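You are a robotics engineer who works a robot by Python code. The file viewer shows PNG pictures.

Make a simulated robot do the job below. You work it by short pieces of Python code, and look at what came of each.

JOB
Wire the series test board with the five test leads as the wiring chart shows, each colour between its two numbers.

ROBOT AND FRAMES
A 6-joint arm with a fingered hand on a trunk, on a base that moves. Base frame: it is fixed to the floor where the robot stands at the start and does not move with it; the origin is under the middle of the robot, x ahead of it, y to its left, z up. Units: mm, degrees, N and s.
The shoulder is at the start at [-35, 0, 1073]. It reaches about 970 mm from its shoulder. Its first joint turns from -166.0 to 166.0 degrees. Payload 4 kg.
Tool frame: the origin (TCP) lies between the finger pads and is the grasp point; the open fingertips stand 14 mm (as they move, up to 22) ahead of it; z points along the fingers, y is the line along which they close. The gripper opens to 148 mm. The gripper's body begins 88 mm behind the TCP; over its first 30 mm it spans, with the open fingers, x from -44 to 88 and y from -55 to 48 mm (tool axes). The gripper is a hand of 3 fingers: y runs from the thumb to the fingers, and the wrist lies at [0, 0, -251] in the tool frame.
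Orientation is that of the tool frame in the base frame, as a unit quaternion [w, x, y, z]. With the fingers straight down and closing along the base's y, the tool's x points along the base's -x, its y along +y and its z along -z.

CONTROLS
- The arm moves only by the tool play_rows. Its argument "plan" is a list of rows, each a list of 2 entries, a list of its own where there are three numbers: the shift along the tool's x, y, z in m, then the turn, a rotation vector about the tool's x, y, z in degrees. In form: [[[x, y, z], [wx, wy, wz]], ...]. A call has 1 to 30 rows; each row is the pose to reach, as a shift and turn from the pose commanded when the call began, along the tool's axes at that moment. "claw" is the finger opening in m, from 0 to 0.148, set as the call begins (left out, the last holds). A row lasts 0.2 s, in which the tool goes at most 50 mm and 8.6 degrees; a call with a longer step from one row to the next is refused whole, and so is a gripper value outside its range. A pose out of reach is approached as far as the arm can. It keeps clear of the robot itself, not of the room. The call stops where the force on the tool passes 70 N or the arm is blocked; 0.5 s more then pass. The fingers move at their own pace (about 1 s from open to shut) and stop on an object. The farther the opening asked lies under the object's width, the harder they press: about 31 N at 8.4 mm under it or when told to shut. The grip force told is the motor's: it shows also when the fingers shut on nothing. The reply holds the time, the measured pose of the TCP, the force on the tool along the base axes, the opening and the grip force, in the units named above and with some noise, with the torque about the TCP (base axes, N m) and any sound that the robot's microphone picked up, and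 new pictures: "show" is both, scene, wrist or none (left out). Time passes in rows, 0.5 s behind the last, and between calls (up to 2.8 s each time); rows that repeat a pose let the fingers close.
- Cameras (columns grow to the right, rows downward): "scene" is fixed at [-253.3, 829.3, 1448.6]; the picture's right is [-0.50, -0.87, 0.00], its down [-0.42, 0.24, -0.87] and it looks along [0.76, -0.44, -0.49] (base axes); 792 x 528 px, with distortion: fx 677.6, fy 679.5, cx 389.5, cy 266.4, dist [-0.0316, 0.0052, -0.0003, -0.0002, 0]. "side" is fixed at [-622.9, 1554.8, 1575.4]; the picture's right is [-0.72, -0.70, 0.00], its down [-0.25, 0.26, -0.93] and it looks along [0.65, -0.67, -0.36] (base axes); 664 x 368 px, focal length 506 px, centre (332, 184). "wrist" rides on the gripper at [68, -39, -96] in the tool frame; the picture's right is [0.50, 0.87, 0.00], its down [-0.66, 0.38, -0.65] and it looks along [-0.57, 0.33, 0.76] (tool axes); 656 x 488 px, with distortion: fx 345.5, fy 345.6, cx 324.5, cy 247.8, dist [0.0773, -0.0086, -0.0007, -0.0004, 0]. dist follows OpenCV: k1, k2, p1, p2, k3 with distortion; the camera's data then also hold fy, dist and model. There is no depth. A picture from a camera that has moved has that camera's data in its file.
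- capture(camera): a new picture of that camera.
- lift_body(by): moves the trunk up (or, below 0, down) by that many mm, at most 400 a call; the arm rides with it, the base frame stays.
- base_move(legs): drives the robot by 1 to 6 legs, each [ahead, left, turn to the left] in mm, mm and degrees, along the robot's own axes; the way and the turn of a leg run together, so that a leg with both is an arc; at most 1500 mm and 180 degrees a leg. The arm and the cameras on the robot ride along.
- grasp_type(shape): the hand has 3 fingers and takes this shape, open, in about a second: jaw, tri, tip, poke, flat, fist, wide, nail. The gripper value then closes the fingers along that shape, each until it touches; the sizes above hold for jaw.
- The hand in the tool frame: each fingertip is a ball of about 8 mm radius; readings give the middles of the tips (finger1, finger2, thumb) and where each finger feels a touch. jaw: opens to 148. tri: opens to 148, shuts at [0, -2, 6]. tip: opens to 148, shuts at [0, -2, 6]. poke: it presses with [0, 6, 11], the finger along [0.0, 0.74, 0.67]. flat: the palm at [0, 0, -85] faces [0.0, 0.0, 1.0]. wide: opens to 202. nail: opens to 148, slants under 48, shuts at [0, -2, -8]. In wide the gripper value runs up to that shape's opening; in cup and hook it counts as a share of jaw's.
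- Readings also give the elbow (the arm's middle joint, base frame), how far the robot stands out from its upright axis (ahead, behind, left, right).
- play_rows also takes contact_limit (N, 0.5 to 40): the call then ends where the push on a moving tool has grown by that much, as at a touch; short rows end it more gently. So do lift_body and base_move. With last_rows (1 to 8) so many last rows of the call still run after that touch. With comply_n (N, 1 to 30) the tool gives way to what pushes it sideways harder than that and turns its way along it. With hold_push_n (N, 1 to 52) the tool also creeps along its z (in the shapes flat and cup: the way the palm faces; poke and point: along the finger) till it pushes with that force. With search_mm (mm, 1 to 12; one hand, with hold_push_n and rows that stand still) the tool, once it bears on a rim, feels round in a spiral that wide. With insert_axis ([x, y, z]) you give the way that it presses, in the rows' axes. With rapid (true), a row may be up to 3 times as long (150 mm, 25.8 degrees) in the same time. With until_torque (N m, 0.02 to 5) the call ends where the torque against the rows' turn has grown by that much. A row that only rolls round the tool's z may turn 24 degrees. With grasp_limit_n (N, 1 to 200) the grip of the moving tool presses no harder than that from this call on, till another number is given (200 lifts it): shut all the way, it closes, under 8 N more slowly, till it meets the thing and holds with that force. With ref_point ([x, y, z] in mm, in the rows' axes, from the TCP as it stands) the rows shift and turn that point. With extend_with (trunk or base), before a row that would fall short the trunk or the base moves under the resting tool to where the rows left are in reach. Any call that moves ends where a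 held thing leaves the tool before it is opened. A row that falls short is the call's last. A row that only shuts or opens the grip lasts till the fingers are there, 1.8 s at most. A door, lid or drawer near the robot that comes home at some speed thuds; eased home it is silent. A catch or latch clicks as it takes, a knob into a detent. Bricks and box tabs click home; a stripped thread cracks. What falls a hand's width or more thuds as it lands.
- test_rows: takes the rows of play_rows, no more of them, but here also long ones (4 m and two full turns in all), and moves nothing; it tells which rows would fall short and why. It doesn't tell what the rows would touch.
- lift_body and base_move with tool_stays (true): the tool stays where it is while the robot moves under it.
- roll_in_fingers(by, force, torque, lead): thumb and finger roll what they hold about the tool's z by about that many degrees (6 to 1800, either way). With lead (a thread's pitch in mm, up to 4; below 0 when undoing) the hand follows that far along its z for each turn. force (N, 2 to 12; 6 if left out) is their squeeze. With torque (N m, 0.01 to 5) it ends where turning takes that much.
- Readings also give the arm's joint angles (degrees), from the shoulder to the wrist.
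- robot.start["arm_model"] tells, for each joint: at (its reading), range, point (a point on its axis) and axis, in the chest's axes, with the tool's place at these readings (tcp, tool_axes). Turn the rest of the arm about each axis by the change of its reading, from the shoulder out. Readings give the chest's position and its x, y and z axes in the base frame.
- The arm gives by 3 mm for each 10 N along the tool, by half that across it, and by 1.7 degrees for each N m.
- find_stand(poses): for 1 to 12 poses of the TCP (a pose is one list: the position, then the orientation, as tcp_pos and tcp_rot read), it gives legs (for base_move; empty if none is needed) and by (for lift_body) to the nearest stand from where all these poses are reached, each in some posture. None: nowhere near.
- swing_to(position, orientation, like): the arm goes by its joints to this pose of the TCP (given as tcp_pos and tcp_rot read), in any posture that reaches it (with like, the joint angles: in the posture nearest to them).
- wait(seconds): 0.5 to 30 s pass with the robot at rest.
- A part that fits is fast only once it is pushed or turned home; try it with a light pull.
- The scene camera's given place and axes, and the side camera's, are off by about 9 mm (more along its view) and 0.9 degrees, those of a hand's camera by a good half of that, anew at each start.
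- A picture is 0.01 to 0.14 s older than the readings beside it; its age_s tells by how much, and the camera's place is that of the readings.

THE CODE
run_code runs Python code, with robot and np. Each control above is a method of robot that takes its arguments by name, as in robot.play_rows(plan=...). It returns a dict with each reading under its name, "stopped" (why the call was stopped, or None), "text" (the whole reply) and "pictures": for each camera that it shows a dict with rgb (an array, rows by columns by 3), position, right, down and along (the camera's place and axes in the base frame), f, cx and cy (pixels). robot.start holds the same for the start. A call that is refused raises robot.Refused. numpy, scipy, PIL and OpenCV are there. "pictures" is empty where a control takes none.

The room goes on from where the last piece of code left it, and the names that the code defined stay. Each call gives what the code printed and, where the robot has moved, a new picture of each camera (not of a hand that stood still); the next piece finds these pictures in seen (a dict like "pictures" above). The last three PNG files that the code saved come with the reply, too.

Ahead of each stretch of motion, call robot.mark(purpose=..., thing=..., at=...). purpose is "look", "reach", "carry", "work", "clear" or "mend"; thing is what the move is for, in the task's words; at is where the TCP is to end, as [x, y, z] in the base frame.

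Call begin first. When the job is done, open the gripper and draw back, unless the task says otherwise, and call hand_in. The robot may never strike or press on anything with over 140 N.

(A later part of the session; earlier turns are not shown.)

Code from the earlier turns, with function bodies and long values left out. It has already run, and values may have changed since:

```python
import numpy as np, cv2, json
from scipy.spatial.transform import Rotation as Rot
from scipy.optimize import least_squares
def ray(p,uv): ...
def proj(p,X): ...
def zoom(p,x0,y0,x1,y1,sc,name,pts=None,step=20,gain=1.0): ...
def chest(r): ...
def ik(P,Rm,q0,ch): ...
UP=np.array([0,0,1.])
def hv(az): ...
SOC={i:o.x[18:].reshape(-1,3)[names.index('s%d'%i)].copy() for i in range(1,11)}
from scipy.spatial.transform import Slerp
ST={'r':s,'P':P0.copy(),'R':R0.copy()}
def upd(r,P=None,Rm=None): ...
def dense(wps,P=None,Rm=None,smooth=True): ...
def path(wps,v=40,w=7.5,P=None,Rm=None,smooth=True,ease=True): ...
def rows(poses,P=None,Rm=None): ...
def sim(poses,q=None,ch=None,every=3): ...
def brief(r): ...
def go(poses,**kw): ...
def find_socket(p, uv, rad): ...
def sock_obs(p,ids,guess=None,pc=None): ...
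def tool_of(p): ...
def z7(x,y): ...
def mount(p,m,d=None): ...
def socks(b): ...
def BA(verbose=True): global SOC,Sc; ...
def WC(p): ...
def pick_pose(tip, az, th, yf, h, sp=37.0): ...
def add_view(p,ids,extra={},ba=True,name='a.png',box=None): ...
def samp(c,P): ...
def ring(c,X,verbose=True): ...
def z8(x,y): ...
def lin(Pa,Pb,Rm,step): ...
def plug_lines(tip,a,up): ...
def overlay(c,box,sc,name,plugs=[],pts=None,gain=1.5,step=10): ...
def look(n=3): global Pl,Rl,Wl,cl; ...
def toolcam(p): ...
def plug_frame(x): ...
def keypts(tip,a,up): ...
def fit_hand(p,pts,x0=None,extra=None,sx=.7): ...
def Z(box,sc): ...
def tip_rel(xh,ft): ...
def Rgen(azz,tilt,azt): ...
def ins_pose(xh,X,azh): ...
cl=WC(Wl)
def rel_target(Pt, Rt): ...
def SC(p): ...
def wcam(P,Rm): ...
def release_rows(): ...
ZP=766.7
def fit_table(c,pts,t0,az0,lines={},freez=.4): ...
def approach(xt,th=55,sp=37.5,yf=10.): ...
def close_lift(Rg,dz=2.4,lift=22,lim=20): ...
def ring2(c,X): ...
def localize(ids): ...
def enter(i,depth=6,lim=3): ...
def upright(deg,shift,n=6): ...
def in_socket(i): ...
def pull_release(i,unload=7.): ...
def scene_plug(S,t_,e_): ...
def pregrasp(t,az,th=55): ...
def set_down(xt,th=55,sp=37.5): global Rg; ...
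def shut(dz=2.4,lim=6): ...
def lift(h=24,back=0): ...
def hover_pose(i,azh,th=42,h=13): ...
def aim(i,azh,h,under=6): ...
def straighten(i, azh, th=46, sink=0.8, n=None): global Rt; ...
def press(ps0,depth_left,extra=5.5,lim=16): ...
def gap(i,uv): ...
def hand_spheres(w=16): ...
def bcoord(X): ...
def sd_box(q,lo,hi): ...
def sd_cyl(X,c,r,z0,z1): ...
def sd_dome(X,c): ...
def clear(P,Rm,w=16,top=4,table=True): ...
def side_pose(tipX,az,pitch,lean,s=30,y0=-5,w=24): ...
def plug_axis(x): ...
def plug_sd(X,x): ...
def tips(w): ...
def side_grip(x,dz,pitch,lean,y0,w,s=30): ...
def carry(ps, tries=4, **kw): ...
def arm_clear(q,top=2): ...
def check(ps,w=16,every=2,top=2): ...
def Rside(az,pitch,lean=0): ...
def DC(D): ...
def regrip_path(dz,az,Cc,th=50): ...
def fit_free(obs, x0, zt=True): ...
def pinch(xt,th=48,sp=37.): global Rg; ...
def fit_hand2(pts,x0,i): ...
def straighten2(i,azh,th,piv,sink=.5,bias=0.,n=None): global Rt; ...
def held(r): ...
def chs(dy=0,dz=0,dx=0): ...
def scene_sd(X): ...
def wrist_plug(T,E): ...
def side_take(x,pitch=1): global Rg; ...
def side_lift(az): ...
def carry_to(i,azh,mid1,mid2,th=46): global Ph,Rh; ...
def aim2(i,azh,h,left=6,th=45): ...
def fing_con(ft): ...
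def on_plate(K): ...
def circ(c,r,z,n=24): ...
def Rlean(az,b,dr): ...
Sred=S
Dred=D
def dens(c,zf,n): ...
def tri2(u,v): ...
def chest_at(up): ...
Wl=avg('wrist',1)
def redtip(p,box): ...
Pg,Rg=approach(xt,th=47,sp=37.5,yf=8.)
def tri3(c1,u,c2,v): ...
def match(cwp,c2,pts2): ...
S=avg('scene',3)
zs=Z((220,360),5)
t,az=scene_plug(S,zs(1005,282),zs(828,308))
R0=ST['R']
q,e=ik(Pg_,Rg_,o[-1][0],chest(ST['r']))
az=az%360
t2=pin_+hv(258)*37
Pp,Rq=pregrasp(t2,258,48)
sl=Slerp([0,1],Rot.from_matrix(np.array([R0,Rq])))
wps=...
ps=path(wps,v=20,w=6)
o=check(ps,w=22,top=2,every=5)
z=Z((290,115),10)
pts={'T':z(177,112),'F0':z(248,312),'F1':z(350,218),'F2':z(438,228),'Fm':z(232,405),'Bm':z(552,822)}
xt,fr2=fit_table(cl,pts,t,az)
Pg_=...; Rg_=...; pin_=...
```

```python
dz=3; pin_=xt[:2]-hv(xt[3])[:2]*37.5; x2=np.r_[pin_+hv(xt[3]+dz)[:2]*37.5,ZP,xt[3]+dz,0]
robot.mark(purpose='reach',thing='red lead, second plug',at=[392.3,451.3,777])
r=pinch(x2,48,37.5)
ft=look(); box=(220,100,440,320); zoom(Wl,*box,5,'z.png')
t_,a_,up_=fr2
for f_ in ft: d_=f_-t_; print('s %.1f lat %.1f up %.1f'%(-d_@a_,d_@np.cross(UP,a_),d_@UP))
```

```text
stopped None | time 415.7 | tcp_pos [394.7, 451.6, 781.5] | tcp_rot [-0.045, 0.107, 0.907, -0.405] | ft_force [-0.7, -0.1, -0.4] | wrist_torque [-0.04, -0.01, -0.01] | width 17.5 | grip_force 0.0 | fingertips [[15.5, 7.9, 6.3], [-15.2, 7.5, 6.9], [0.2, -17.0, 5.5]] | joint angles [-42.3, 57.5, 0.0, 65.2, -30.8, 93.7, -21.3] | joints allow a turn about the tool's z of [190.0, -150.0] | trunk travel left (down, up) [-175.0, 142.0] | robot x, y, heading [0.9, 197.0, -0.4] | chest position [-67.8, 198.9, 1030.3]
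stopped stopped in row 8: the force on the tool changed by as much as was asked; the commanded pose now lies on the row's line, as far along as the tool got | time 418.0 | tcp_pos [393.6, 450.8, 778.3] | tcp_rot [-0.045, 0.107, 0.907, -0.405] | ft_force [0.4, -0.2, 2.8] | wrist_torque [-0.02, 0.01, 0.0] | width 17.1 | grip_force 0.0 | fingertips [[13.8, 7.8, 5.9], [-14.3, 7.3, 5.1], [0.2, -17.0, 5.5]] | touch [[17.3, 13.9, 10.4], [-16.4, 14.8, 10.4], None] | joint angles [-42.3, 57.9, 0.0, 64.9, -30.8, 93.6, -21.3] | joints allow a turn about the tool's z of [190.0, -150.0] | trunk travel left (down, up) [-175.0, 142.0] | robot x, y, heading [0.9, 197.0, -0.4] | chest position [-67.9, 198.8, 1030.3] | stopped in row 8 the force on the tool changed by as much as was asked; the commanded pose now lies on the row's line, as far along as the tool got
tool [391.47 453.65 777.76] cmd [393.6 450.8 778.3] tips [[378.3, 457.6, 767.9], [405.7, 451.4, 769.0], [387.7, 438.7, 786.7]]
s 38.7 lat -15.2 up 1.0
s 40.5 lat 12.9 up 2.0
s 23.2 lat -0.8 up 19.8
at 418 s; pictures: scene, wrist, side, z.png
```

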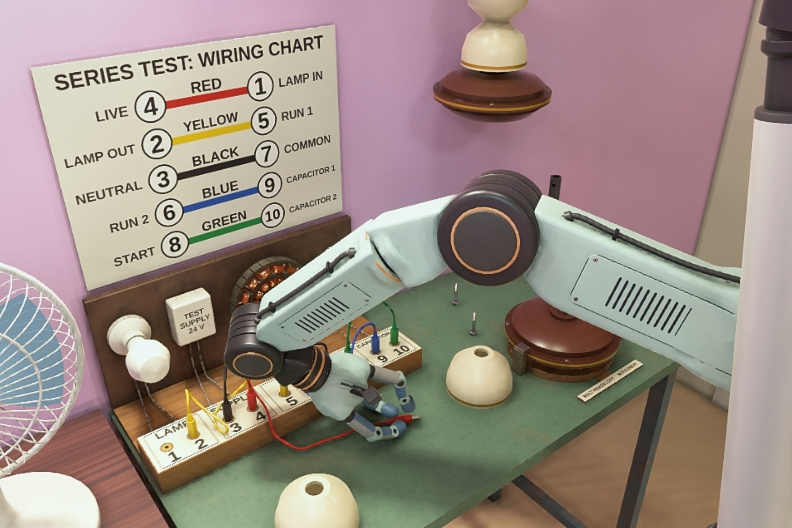

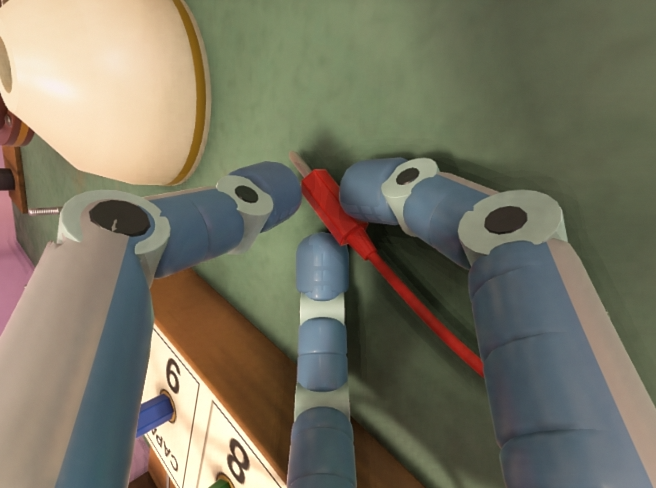

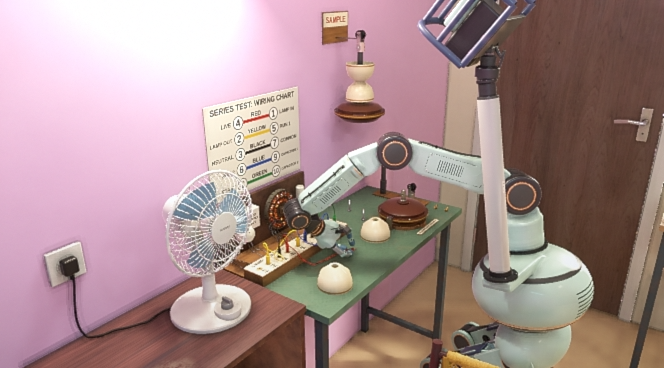

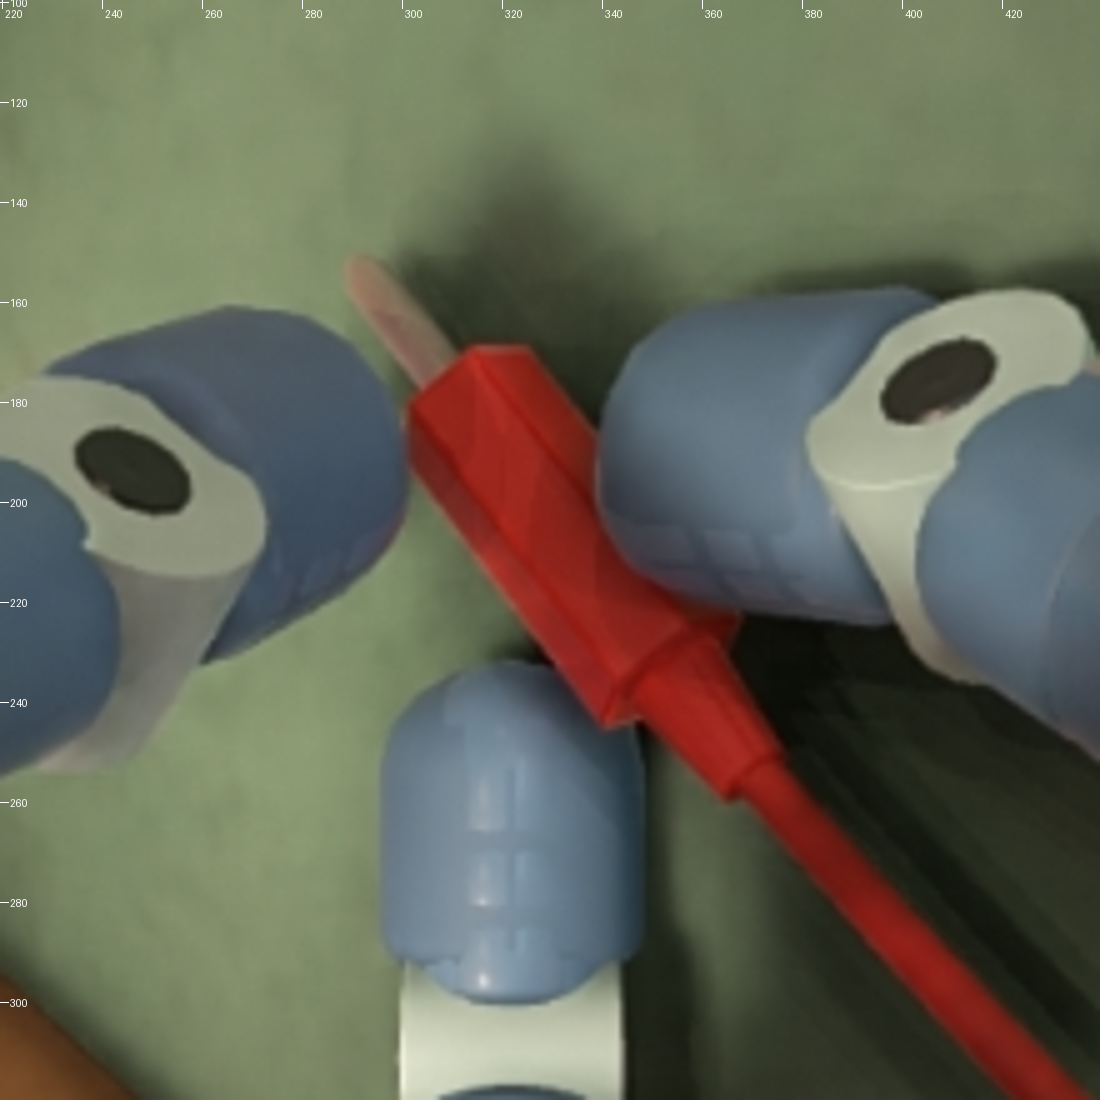

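```python
robot.mark(purpose='carry',thing='red lead, second plug',at=(ST['P']+UP*16).tolist())
r=shut(2.4)
r=lift(18)
print('held',held(r))
ft=look(); zoom(Wl,*box,5,'z.png')
```

```text
stopped None | time 419.9 | tcp_pos [393.1, 451.9, 777.5] | tcp_rot [-0.044, 0.107, 0.906, -0.406] | ft_force [0.2, 0.0, 5.3] | mean force [0.5, -0.3, 5.6] | wrist_torque [-0.05, 0.03, -0.01] | width 1.8 | grip_force 5.6 | fingertips [[10.2, 4.6, 5.0], [-11.3, 4.2, 5.7], [0.2, -5.7, 6.5]] | touch [[5.0, 4.8, 6.6], [-6.5, 4.7, 7.4], [0.2, -0.9, 7.9]] | joint angles [-42.3, 58.1, 0.0, 64.9, -30.9, 93.5, -21.2] | joints allow a turn about the tool's z of [190.0, -150.0] | trunk travel left (down, up) [-175.0, 142.0] | robot x, y, heading [0.9, 197.0, -0.4] | chest position [-68.7, 198.1, 1030.7]
stopped None | time 421.9 | tcp_pos [395.7, 451.9, 793.0] | tcp_rot [-0.044, 0.107, 0.907, -0.405] | ft_force [-0.6, -0.5, -0.8] | wrist_torque [-0.02, 0.02, 0.0] | width 1.5 | grip_force 5.7 | fingertips [[10.3, 5.1, 5.3], [-9.9, 4.3, 6.1], [-0.2, -3.1, 5.6]] | joint angles [-42.4, 56.4, 0.0, 65.2, -30.8, 94.5, -21.8] | joints allow a turn about the tool's z of [190.0, -150.0] | trunk travel left (down, up) [-175.0, 142.0] | robot x, y, heading [0.9, 197.0, -0.4] | chest position [-68.5, 198.2, 1030.7]
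held True
tool [393.09 454.21 793.49] cmd [393.6 450.8 793.9] tips [[383.0, 456.0, 786.1], [402.4, 450.3, 786.3], [391.9, 448.1, 792.1]]
at 422 s; pictures: scene, wrist, side, z.png
```

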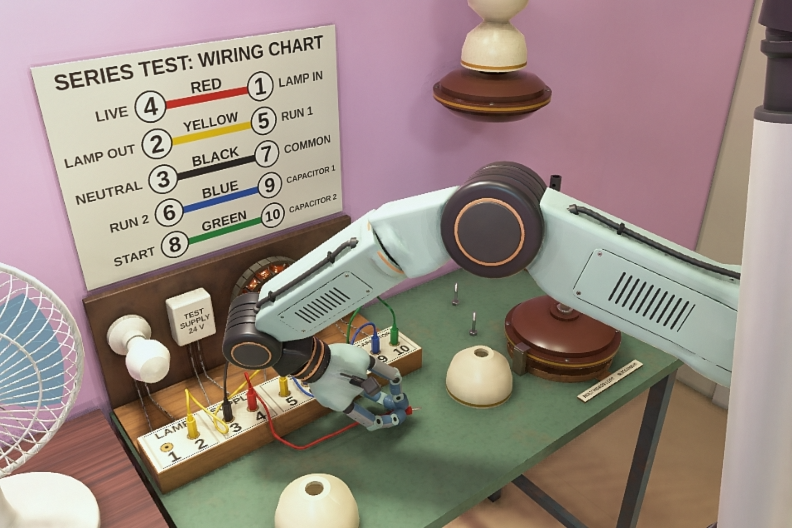

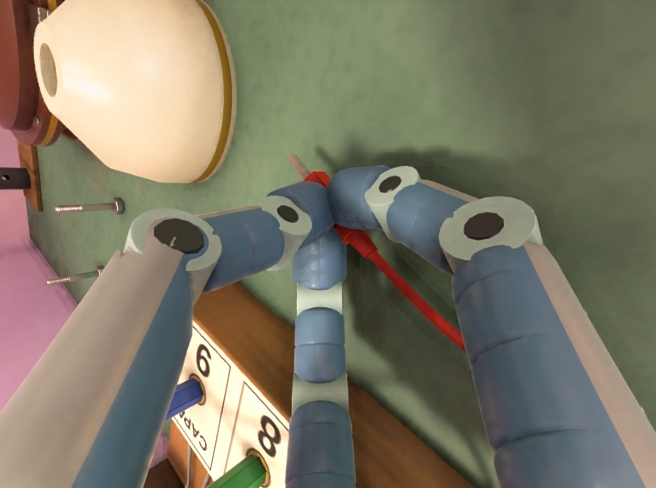

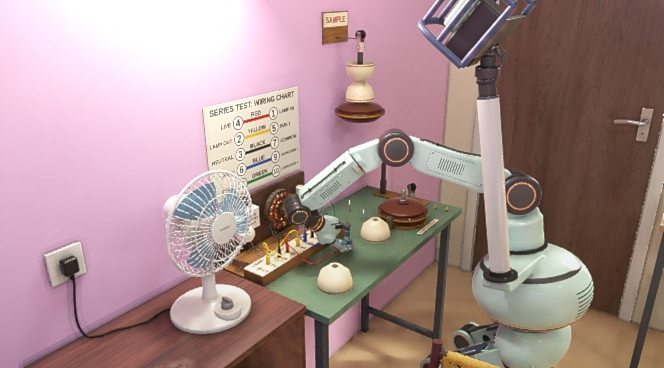

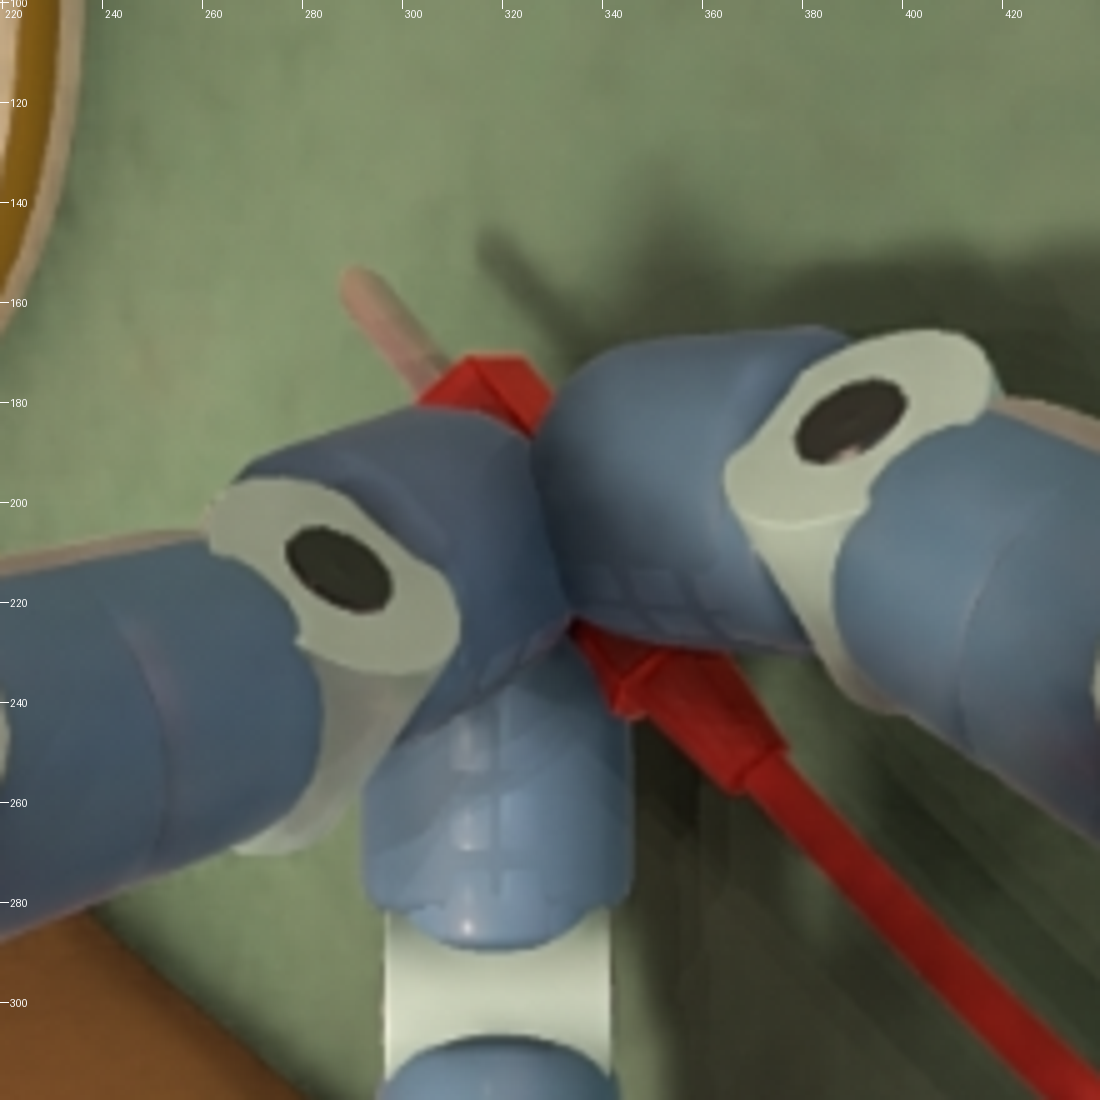

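```python
cS,cD=SC(Sred),DC(Dred)
print('desk fan base',tri3(cS,(45,500),cD,(215,308)),'rim',tri3(cS,(84,365),cD,(252,228)))
ST['R']=Rg; P0=ST['P'].copy(); azh=180
Ph,Rh=hover_pose(1,azh,th=46,h=13)
sl=Slerp([0,1],Rot.from_matrix(np.array([Rg,Rh])))
wps=[(P0+[-6,6,24],sl(.06).as_matrix()),(np.array([378,550,862.]),sl(.42).as_matrix()),(np.array([395,690,878.]),sl(.8).as_matrix()),(np.array([428,764,864.]),sl(.97).as_matrix()),(Ph,Rh)]
ps=path(wps,v=22,w=6)
o=check(ps,w=5,top=3,every=2); print(len(ps),robot.test_rows(plan=rows(ps))['text'])
for az_ in (172,180,186):
    Pf,Rf=hover_pose(1,az_,th=45,h=-16.4); print(az_,Pf.round(),clear(Pf,Rf,w=5,top=4),'cam',(Pf+Rf@np.array([68,-39,-96.])).round())
```

```text
desk fan base (array([495.17, 923.63, 753.72]), np.float64(31.36135496391566)) rim (array([ 404.34,  834.22, 1001.  ]), np.float64(24.43470819284038))
0 [392. 453. 801.] [-42.  55.  67. -30.  93. -20.] dq2 [(15.8, 'plate', 'f2'), (40.8, 'plug6', 'palm'), (41.7, 'plug7', 'f2')] [(76, 'lamp', 'fore')] 
2 [386. 469. 824.] [-43.  49.  72. -27.  88. -13.] dq4 [(41.8, 'plate', 'f2'), (49.6, 'plug7', 'f2'), (57.2, 'plug8', 'f2')] [(106, 'lamp', 'fore')] 
4 [384. 496. 837.] [-45.  44.  75. -25.  82.  -3.] dq5 [(56.8, 'plug7', 'f2'), (59.2, 'plate', 'f2'), (59.4, 'plug6', 'f2')] [(135, 'lamp', 'fore')] 
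6 [381. 523. 849.] [-47.  40.  79. -25.  75.   7.] dq5 [(69.0, 'plug6', 'f2'), (71.6, 'plate', 'f2'), (73.2, 'dome2', 'f1')] [(165, 'lamp', 'fore')] 
8 [379. 552. 861.] [-49.  37.  82. -25.  68.  18.] dq6 [(75.8, 'dome2', 'f1'), (77.4, 'plate', 'f2'), (82.9, 'plug6', 'f2')] [(192, 'lamp', 'fore')] 
10 [383. 589. 866.] [-52.  36.  83. -28.  62.  30.] dq6 [(74.0, 'dome2', 'f1'), (76.0, 'plate', 'f2'), (82.9, 'plug5', 'f2')] [(208, 'lamp', 'fore')] 
12 [387. 627. 871.] [-55.  36.  83. -34.  57.  45.] dq7 [(69.9, 'dome2', 'th'), (73.4, 'plate', 'f1'), (76.6, 'plug4', 'f2')] [(221, 'lamp', 'fore')] 
14 [392. 666. 875.] [-58.  37.  82. -42.  53.  61.] dq8 [(69.2, 'plug3', 'f2'), (70.3, 'dome2', 'th'), (71.2, 'plate', 'f1')] [(222, 'dome2', 'fore')] 
16 [402. 706. 875.] [-61.  41.  79. -51.  51.  78.] dq8 [(54.9, 'plug2', 'f1'), (61.7, 'plug3', 'f2'), (64.8, 'plate', 'th')] [(213, 'dome2', 'fore')] 
18 [420. 745. 868.] [-62.  47.  72. -59.  52.  91.] dq6 [(34.5, 'plug2', 'f2'), (48.2, 'plate', 'th'), (67.2, 'plug3', 'f2')] [(200, 'dome2', 'fore')] 
20 [443. 765. 854.] [-62.  52.  66. -65.  52.  99.] dq3 [(21.5, 'plug2', 'f2'), (32.4, 'plate', 'th'), (46.6, 'lamp', 'f1')] [(182, 'dome2', 'fore')] 
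21 [449. 766. 849.] [-62.  53.  65. -66.  52. 100.] dq1 [(17.4, 'plug2', 'f2'), (28.1, 'plate', 'th'), (40.3, 'lamp', 'f1')] [(177, 'dome2', 'fore')] 
22 every row is in reach
fingertips at the last pose, as now bent (base frame): [[458.0, 777.0, 849.0], [457.0, 757.0, 847.0], [452.0, 767.0, 843.0]]
172 [450. 768. 820.] [(-1.6, 'plate', 'th'), (13.8, 'plug2', 'f2'), (40.6, 'base', 'f1'), (45.2, 'lamp', 'f1')] cam [364. 848. 860.]
180 [449. 766. 820.] [(-1.6, 'plate', 'th'), (10.8, 'plug2', 'f2'), (41.8, 'base', 'f1'), (47.8, 'lamp', 'f1')] cam [354. 834. 860.]
186 [449. 765. 820.] [(-1.6, 'plate', 'th'), (8.7, 'plug2', 'f2'), (42.7, 'base', 'f1'), (48.5, 'plug3', 'f2')] cam [347. 822. 860.]
at 422 s; pictures: scene, wrist, side
```

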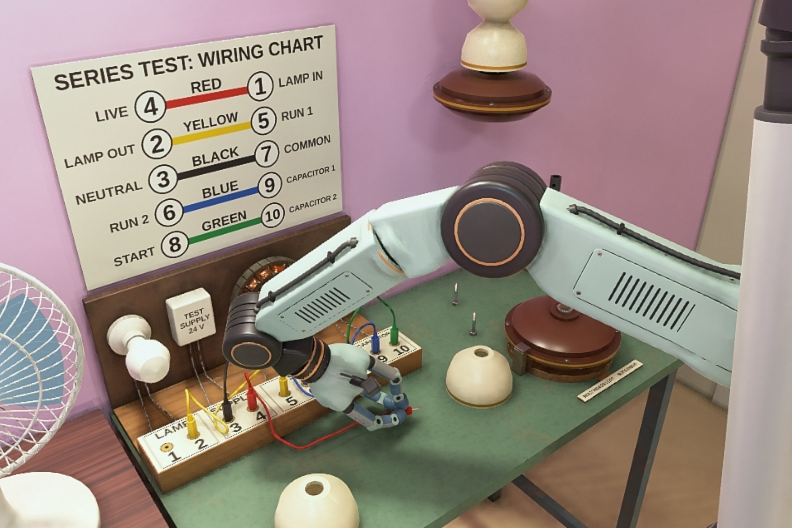

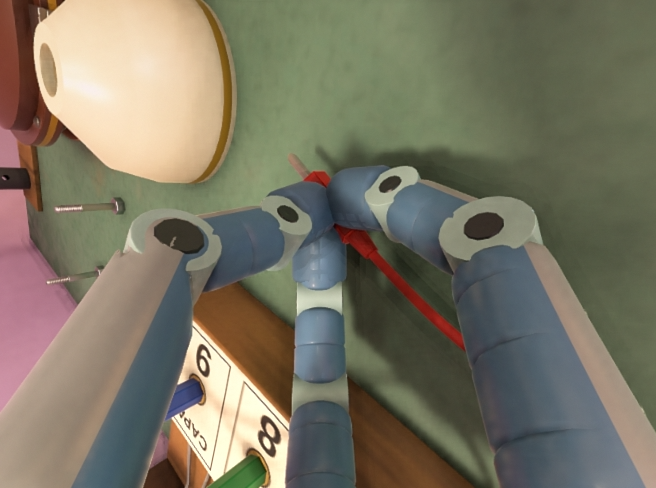

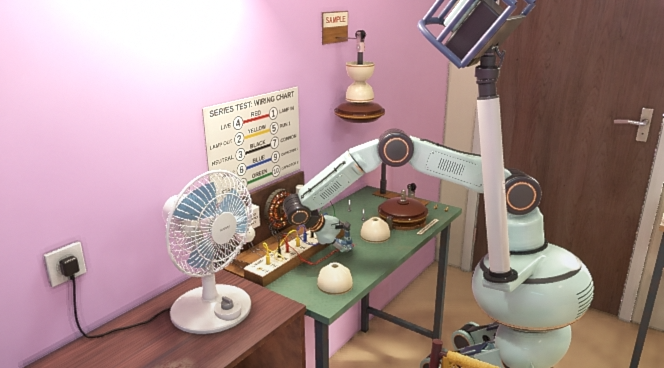

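```python
zoom(Sred,0,250,180,528,4,'s.png'); zoom(Dred,150,155,290,340,6,'d.png',step=10)
```

```text
at 422 s; pictures: s.png, d.png
```

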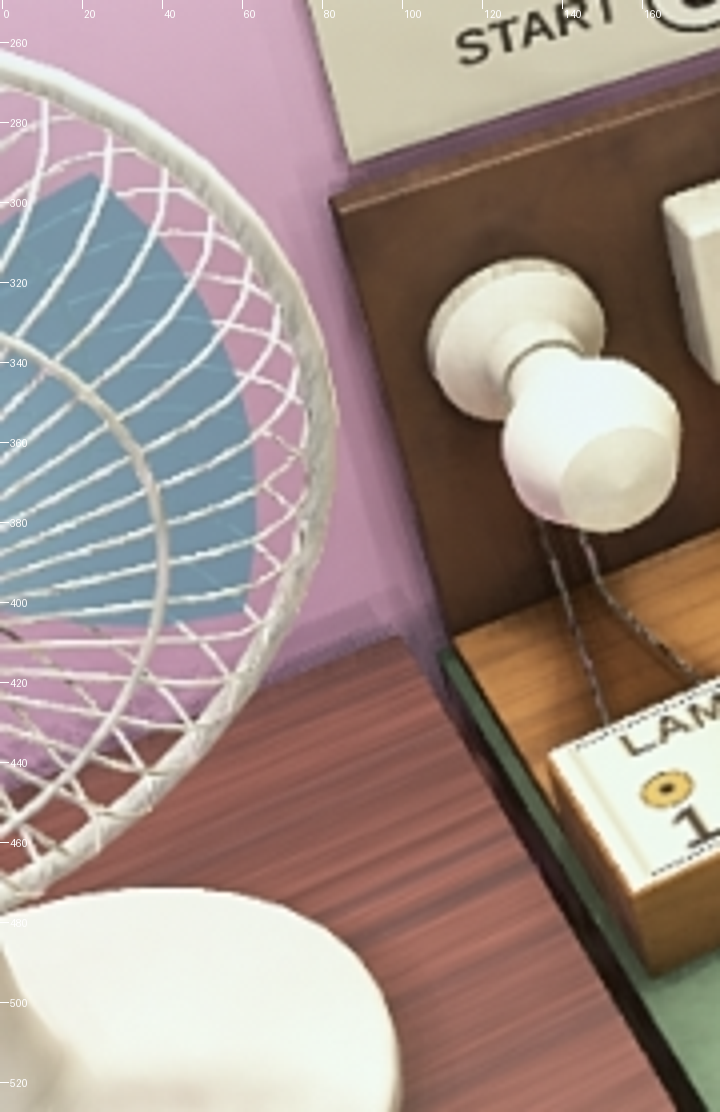

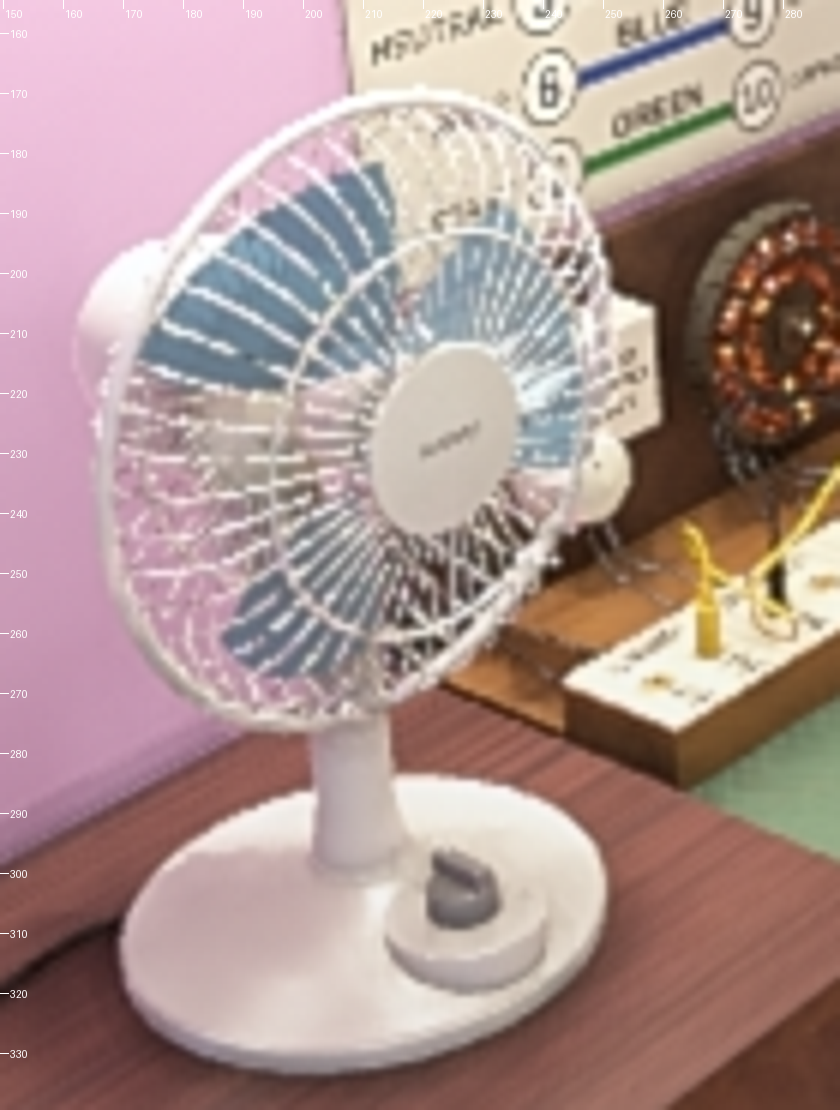

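```python
zs=Z((0,250),4); zd=Z((150,155),6)
Ps_=[zs(*p) for p in[(5,65),(110,118),(210,195),(288,300),(321,420),(305,550),(250,670),(170,780),(60,868)]]
Pd_=[zd(*p) for p in[(415,97),(310,125),(215,205),(140,330),(105,470),(125,600),(200,700),(300,722),(410,690),(520,590),(590,440),(600,300),(560,180),(490,113)]]
def f(x):
    n=hv(x[4])*np.cos(np.radians(x[5]))+UP*np.sin(np.radians(x[5])); r=[]
    for c_,PP in((cS,Ps_),(cD,Pd_)):
        for u in PP:
            o_,d_=ray(c_,u); X=o_+d_*((x[:3]-o_)@n)/(d_@n); r.append(np.linalg.norm(X-x[:3])-x[3])
    return r
o_=least_squares(f,[420,980,1030,130,190,0]); print(o_.x,np.round(o_.fun,1))
xF=o_.x; nF=hv(xF[4])*np.cos(np.radians(xF[5]))+UP*np.sin(np.radians(xF[5]))
def fan2(X):
    d_=X-xF[:3]; h=abs(d_@nF); rr=np.linalg.norm(d_-(d_@nF)*nF); return np.hypot(max(h-55,0),max(rr-xF[3]-5,0))
for p_,r_ in ps[-5:]+[hover_pose(1,180,th=45,h=-16.4)]:
    print(p_.round(),min((round(fan2(p_+r_@c_)-rad),nm) for c_,rad,nm in hand_spheres(10)))
```

```text
[ 370.72  963.19 1045.85  130.3   188.56    0.33] [ 0.5 -0.8 -0.8  0.2  0.7  0.  -0.5  1.1  0.   0.6  0.6 -0.6 -1.   0.7  0.2  0.9 -1.4 -0.6  0.6  0.3 -0.9 -0.7  0.9]
[411. 725. 871.] (52, 'neck')
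[420. 745. 868.] (38, 'neck')
[430. 763. 863.] (24, 'neck')
[443. 765. 854.] (20, 'neck')
[449. 766. 849.] (19, 'neck')
[449. 766. 820.] (26, 'wrist')
at 422 s; pictures: none, as the robot has not moved
```

```python
azh=185
Ph,Rh=hover_pose(1,azh,th=46,h=13)
sl=Slerp([0,1],Rot.from_matrix(np.array([Rg,Rh])))
wps=[(P0+[-6,6,24],sl(.06).as_matrix()),(np.array([378,550,862.]),sl(.42).as_matrix()),(np.array([395,690,876.]),sl(.82).as_matrix()),(np.array([428,762,862.]),sl(.98).as_matrix()),(Ph,Rh)]
ps=path(wps,v=20,w=5.5)
cl_=[min(fan2(p_+r_@c_)-rad for c_,rad,nm in hand_spheres(10)) for p_,r_ in ps]; print(np.round(cl_))
tr=robot.test_rows(plan=rows(ps))['text']; print(tr)
if min(cl_)>20 and tr.startswith('every row'):
    robot.mark(purpose='carry',thing='red plug to socket 1',at=Ph.tolist())
    r=go(ps)
    ft=look(); zoom(Wl,230,95,410,275,6,'z.png',gain=1.2)
```

```text
[149. 149. 146. 144. 142. 141. 140. 140. 138. 136. 131. 126. 120. 114. 108. 101.  95.  87.  75.  61.  48.  36.  32.  31.]
every row is in reach
fingertips at the last pose, as now bent (base frame): [[457.0, 776.0, 849.0], [458.0, 756.0, 847.0], [452.0, 766.0, 843.0]]
stopped None | time 427.1 | tcp_pos [450.9, 765.1, 849.1] | tcp_rot [0.254, 0.626, 0.683, 0.278] | ft_force [-0.4, -0.3, -0.6] | wrist_torque [-0.04, 0.01, -0.04] | width 1.5 | grip_force 5.6 | fingertips [[10.3, 5.1, 5.3], [-9.8, 3.9, 5.0], [-0.2, -3.1, 5.6]] | joint angles [-60.9, 51.1, 0.0, 69.4, -68.8, 47.1, 100.3] | joints allow a turn about the tool's z of [70.0, -270.0] | trunk travel left (down, up) [-175.0, 142.0] | robot x, y, heading [0.9, 197.0, -0.4] | chest position [-68.5, 198.3, 1030.7]
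tool [449.19 766.77 848.74] cmd [449.44 764.85 849.24] tips [[455.6, 777.7, 848.5], [456.3, 757.6, 847.8], [450.9, 766.7, 842.6]]
at 427 s; pictures: scene, wrist, side, z.png
```

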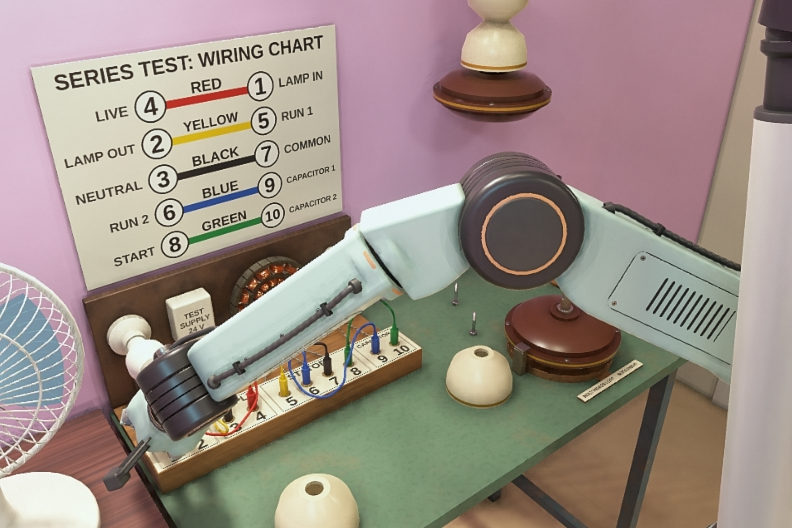

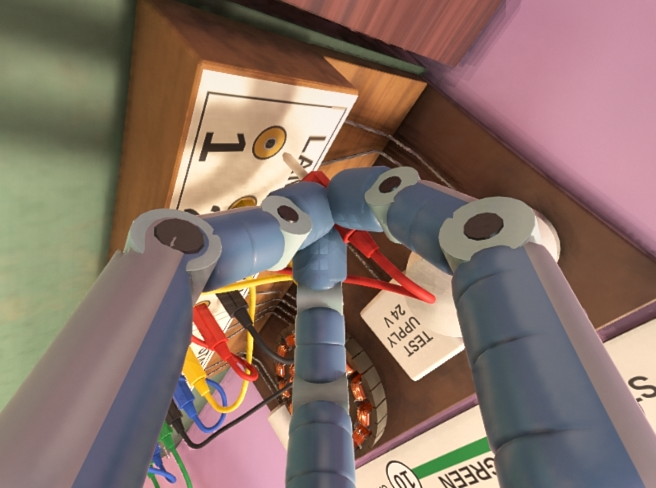

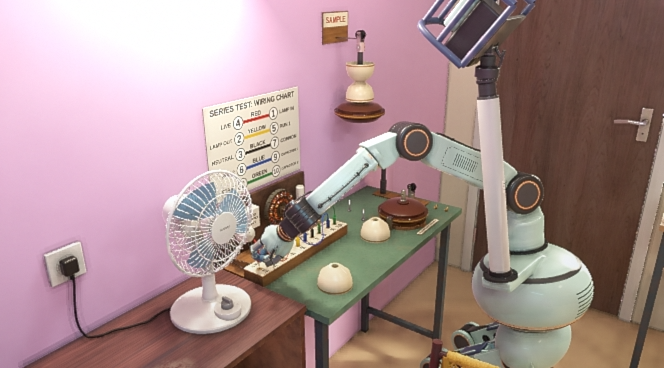

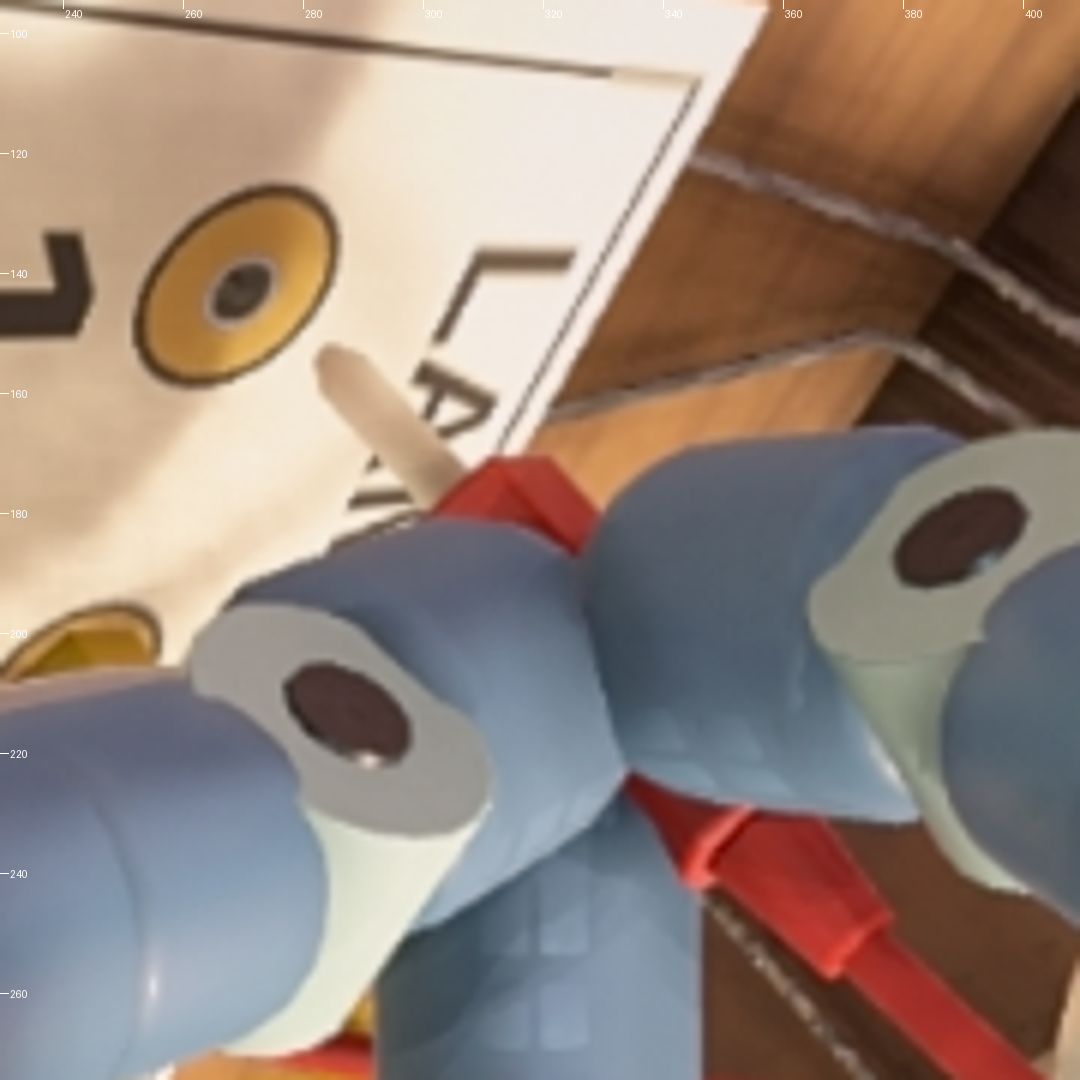

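```python
z=Z((230,95),6)
pts={'T':z(337,366),'F1':z(497,457),'F2':z(549,456),'E':z(862,947),'Bm':z(693,888)}
xh=fit_hand(Wl,pts,np.array([-.3,8.5,10,42,0,0.]),extra=fing_con(r['fingertips']))
Pl,Rl=localize([1]); tip,a,up=plug_frame(xh); print('tip',Pl+Rl@tip,'rel',Pl+Rl@tip-SOC[1],'axis',Rl@a)
tip_rel(xh,r['fingertips'])
K=keypts(*plug_frame(xh)); zoom(Wl,230,95,410,275,6,'z.png',gain=1.2,pts=proj(toolcam(Wl),np.array([K[k] for k in K])))
Pt,Rt_=aim2(1,azh,4.5,left=3); print(Pt-Pl,np.degrees(Rot.from_matrix(Rt_@Rl.T).as_rotvec()))
```

```text
x [-0.42  9.06 10.57 39.4  -2.51  2.92] sd [0.37 0.28 0.61 1.01 0.65 2.36] tip [  1.16 -18.73  33.4 ] res [ 0.   0.1  0.   0.5  0.5 -0.7  2.2 -0.9 -2.9  1.  -0.2 -0.8  0.4  0.7]
1 d [-0.53 -0.35] r 8.48 n 72; 
shift [ 0.02  0.59  0.4  -0.01 -0.    0.01  8.53] sd [0.65 0.44 0.62]
tip [458.92 769.49 812.15] rel [-3.56  3.5  11.07] axis [-0.12  0.04 -0.99]
behind tip 35.8 lat -10.4 up 7.1 dist 12.6
behind tip 36.0 lat 9.8 up 7.1 dist 12.1
behind tip 29.8 lat 0.6 up 11.5 dist 11.6
[ 1.13 -2.78 -7.26] [-1.14 -3.8   0.05]
at 427 s; pictures: z.png
```

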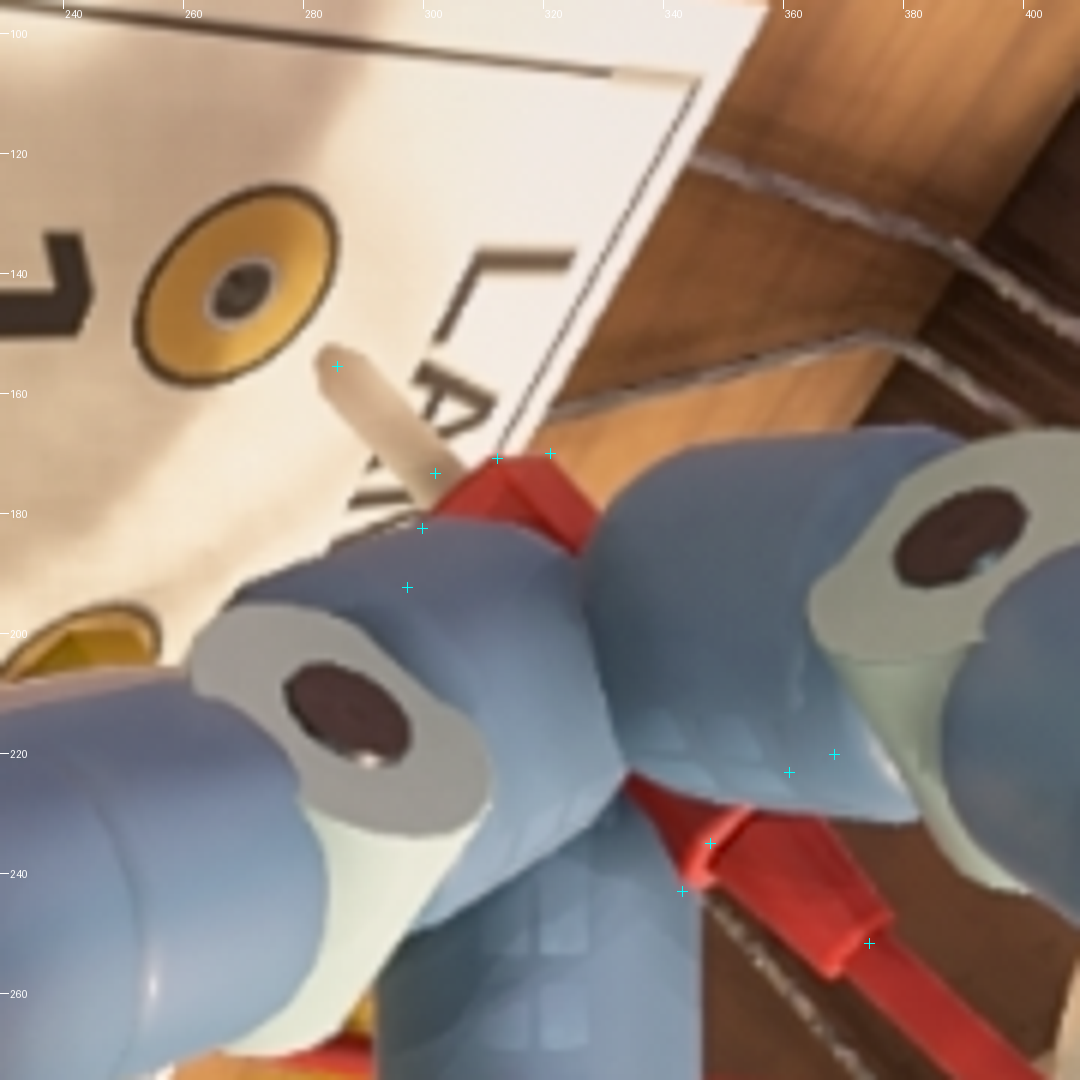

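```python
ST['P'],ST['R']=Pl.copy(),Rl
Pt,Rt_=aim2(1,azh,4.5,left=4)
r=go(path([(Pt,Rt_)],v=4,w=2))
ft=look(); zoom(Wl,250,115,400,275,7,'z.png',gain=1.3)
Pl,Rl=localize([1]); print('rel',Pl+Rl@tip-SOC[1],'axis',Rl@a)
K=keypts(*plug_frame(xh)); zoom(Wl,250,115,400,275,7,'z.png',gain=1.3,pts=proj(toolcam(Wl),np.array([K[k] for k in K])))
```

```text
stopped None | time 428.2 | tcp_pos [451.2, 762.7, 839.8] | tcp_rot [0.274, 0.618, 0.679, 0.286] | ft_force [-0.4, -0.1, 0.2] | wrist_torque [0.02, 0.0, 0.03] | width 1.5 | grip_force 5.8 | fingertips [[10.3, 5.1, 5.3], [-9.8, 3.9, 5.0], [-0.2, -3.1, 5.6]] | joint angles [-61.2, 52.1, 0.0, 70.2, -73.2, 48.1, 103.8] | joints allow a turn about the tool's z of [60.0, -270.0] | trunk travel left (down, up) [-175.0, 142.0] | robot x, y, heading [0.9, 197.0, -0.4] | chest position [-68.5, 198.2, 1030.7]
tool [449.97 762.48 840.57] cmd [450.96 764.38 842.07] tips [[456.4, 773.4, 840.4], [457.1, 753.2, 840.2], [451.9, 762.3, 834.5]]
1 d [-2.06 -1.78] r 8.43 n 68; 
shift [ 0.76  2.32  0.89  0.01 -0.01  0.02  8.53] sd [0.73 0.46 0.61]
rel [-0.4   0.24  3.82] axis [-0.07  0.02 -1.  ]
at 428 s; pictures: scene, wrist, side, z.png
```

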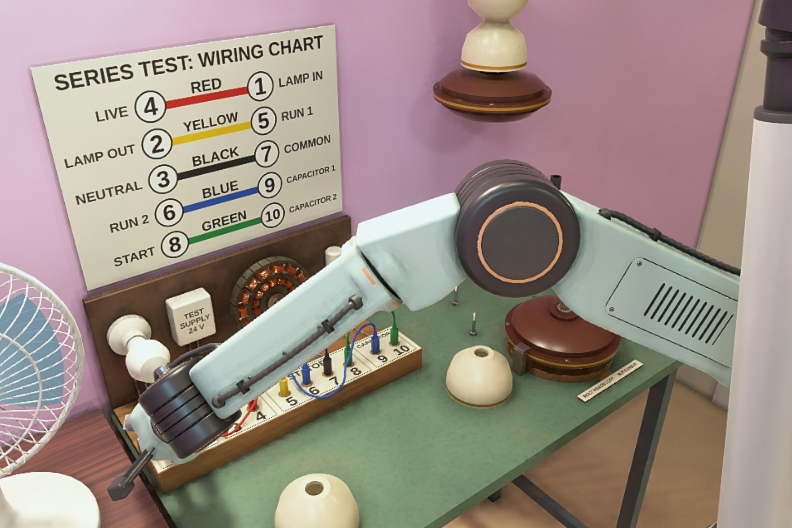

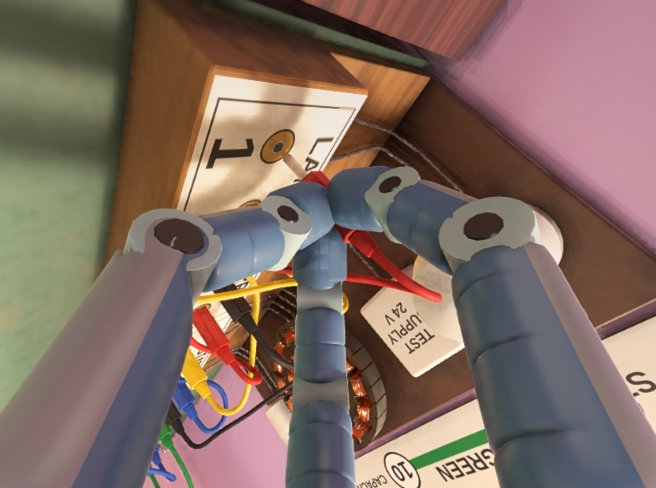

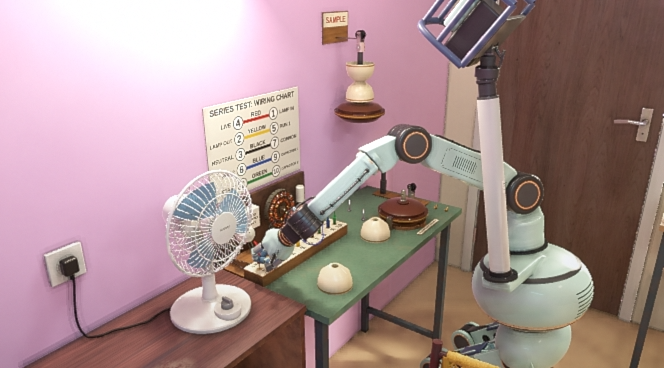

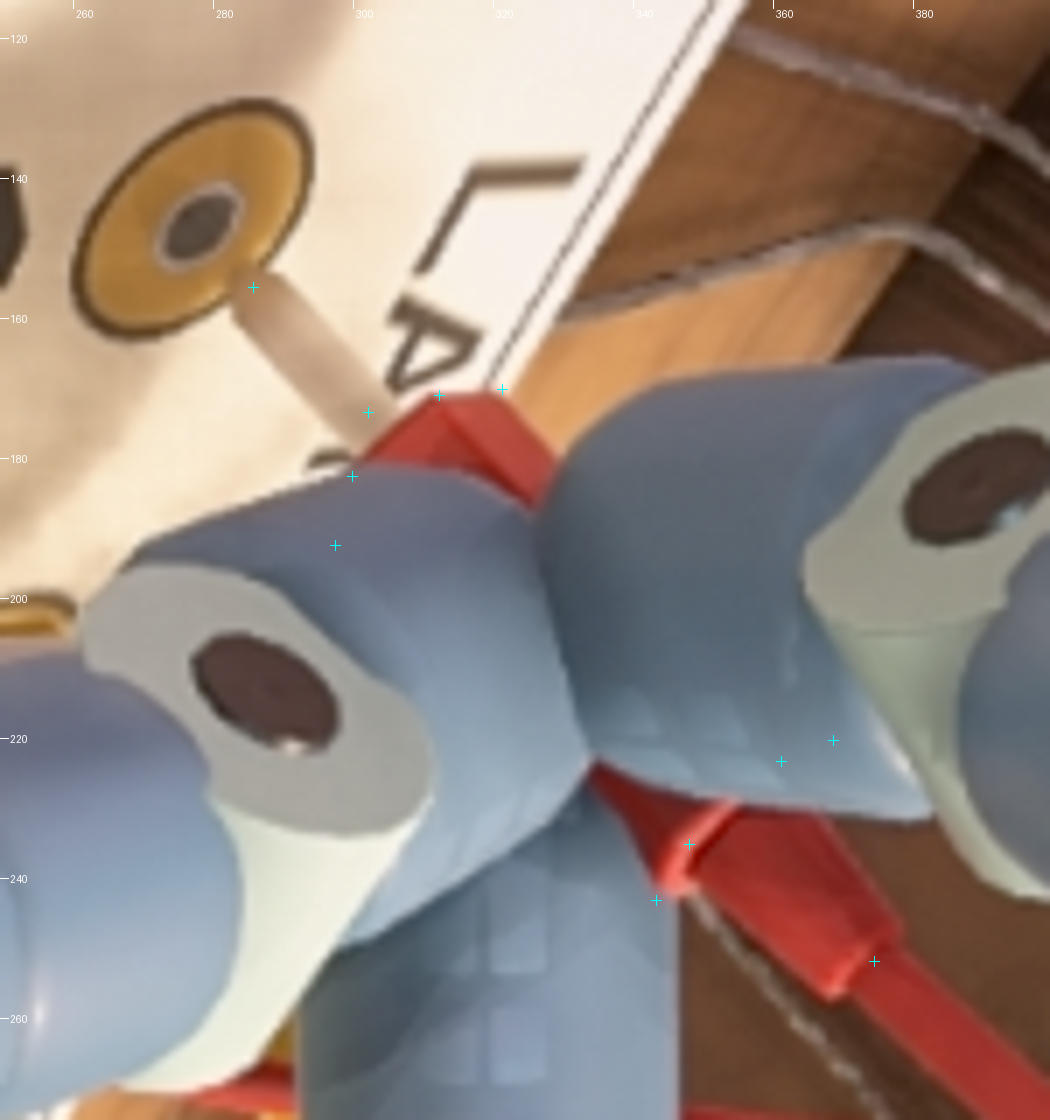

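```python
ST['P'],ST['R']=Pl.copy(),Rl
robot.mark(purpose='work',thing='red plug into socket 1',at=(Pl+[0,0,-21]).tolist())
r=enter(1,depth=5.5,lim=3)
ft=look(); Pl,Rl=localize([1]); print(Pl)
zoom(Wl,250,115,400,275,7,'z.png',gain=1.3)
```

```text
stopped stopped in row 9: the force on the tool changed by as much as was asked; the commanded pose now lies on the row's line, as far along as the tool got | time 430.4 | tcp_pos [452.0, 762.7, 836.2] | tcp_rot [0.274, 0.618, 0.679, 0.286] | ft_force [-0.6, -0.2, 0.0] | wrist_torque [0.02, 0.0, 0.0] | width 1.4 | grip_force 5.8 | fingertips [[10.3, 5.1, 5.3], [-9.9, 5.1, 6.0], [-0.2, -3.1, 5.6]] | joint angles [-61.1, 52.6, 0.0, 70.2, -73.6, 47.9, 104.4] | joints allow a turn about the tool's z of [60.0, -270.0] | trunk travel left (down, up) [-175.0, 142.0] | robot x, y, heading [0.9, 197.0, -0.4] | chest position [-68.5, 198.2, 1030.7] | stopped in row 9 the force on the tool changed by as much as was asked; the commanded pose now lies on the row's line, as far along as the tool got
tool [450.61 763.15 835.59] cmd [452.  762.7 836.2] tips [[457.1, 774.0, 835.5], [459.3, 753.9, 835.3], [452.6, 763.0, 829.5]]
1 d [-1.81 -0.64] r 8.36 n 67; 
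shift [ 0.01  1.49  1.19 -0.01 -0.01  0.02  8.52] sd [0.72 0.45 0.59]
[450.64 764.66 836.8 ]
at 430 s; pictures: scene, wrist, side, z.png
```

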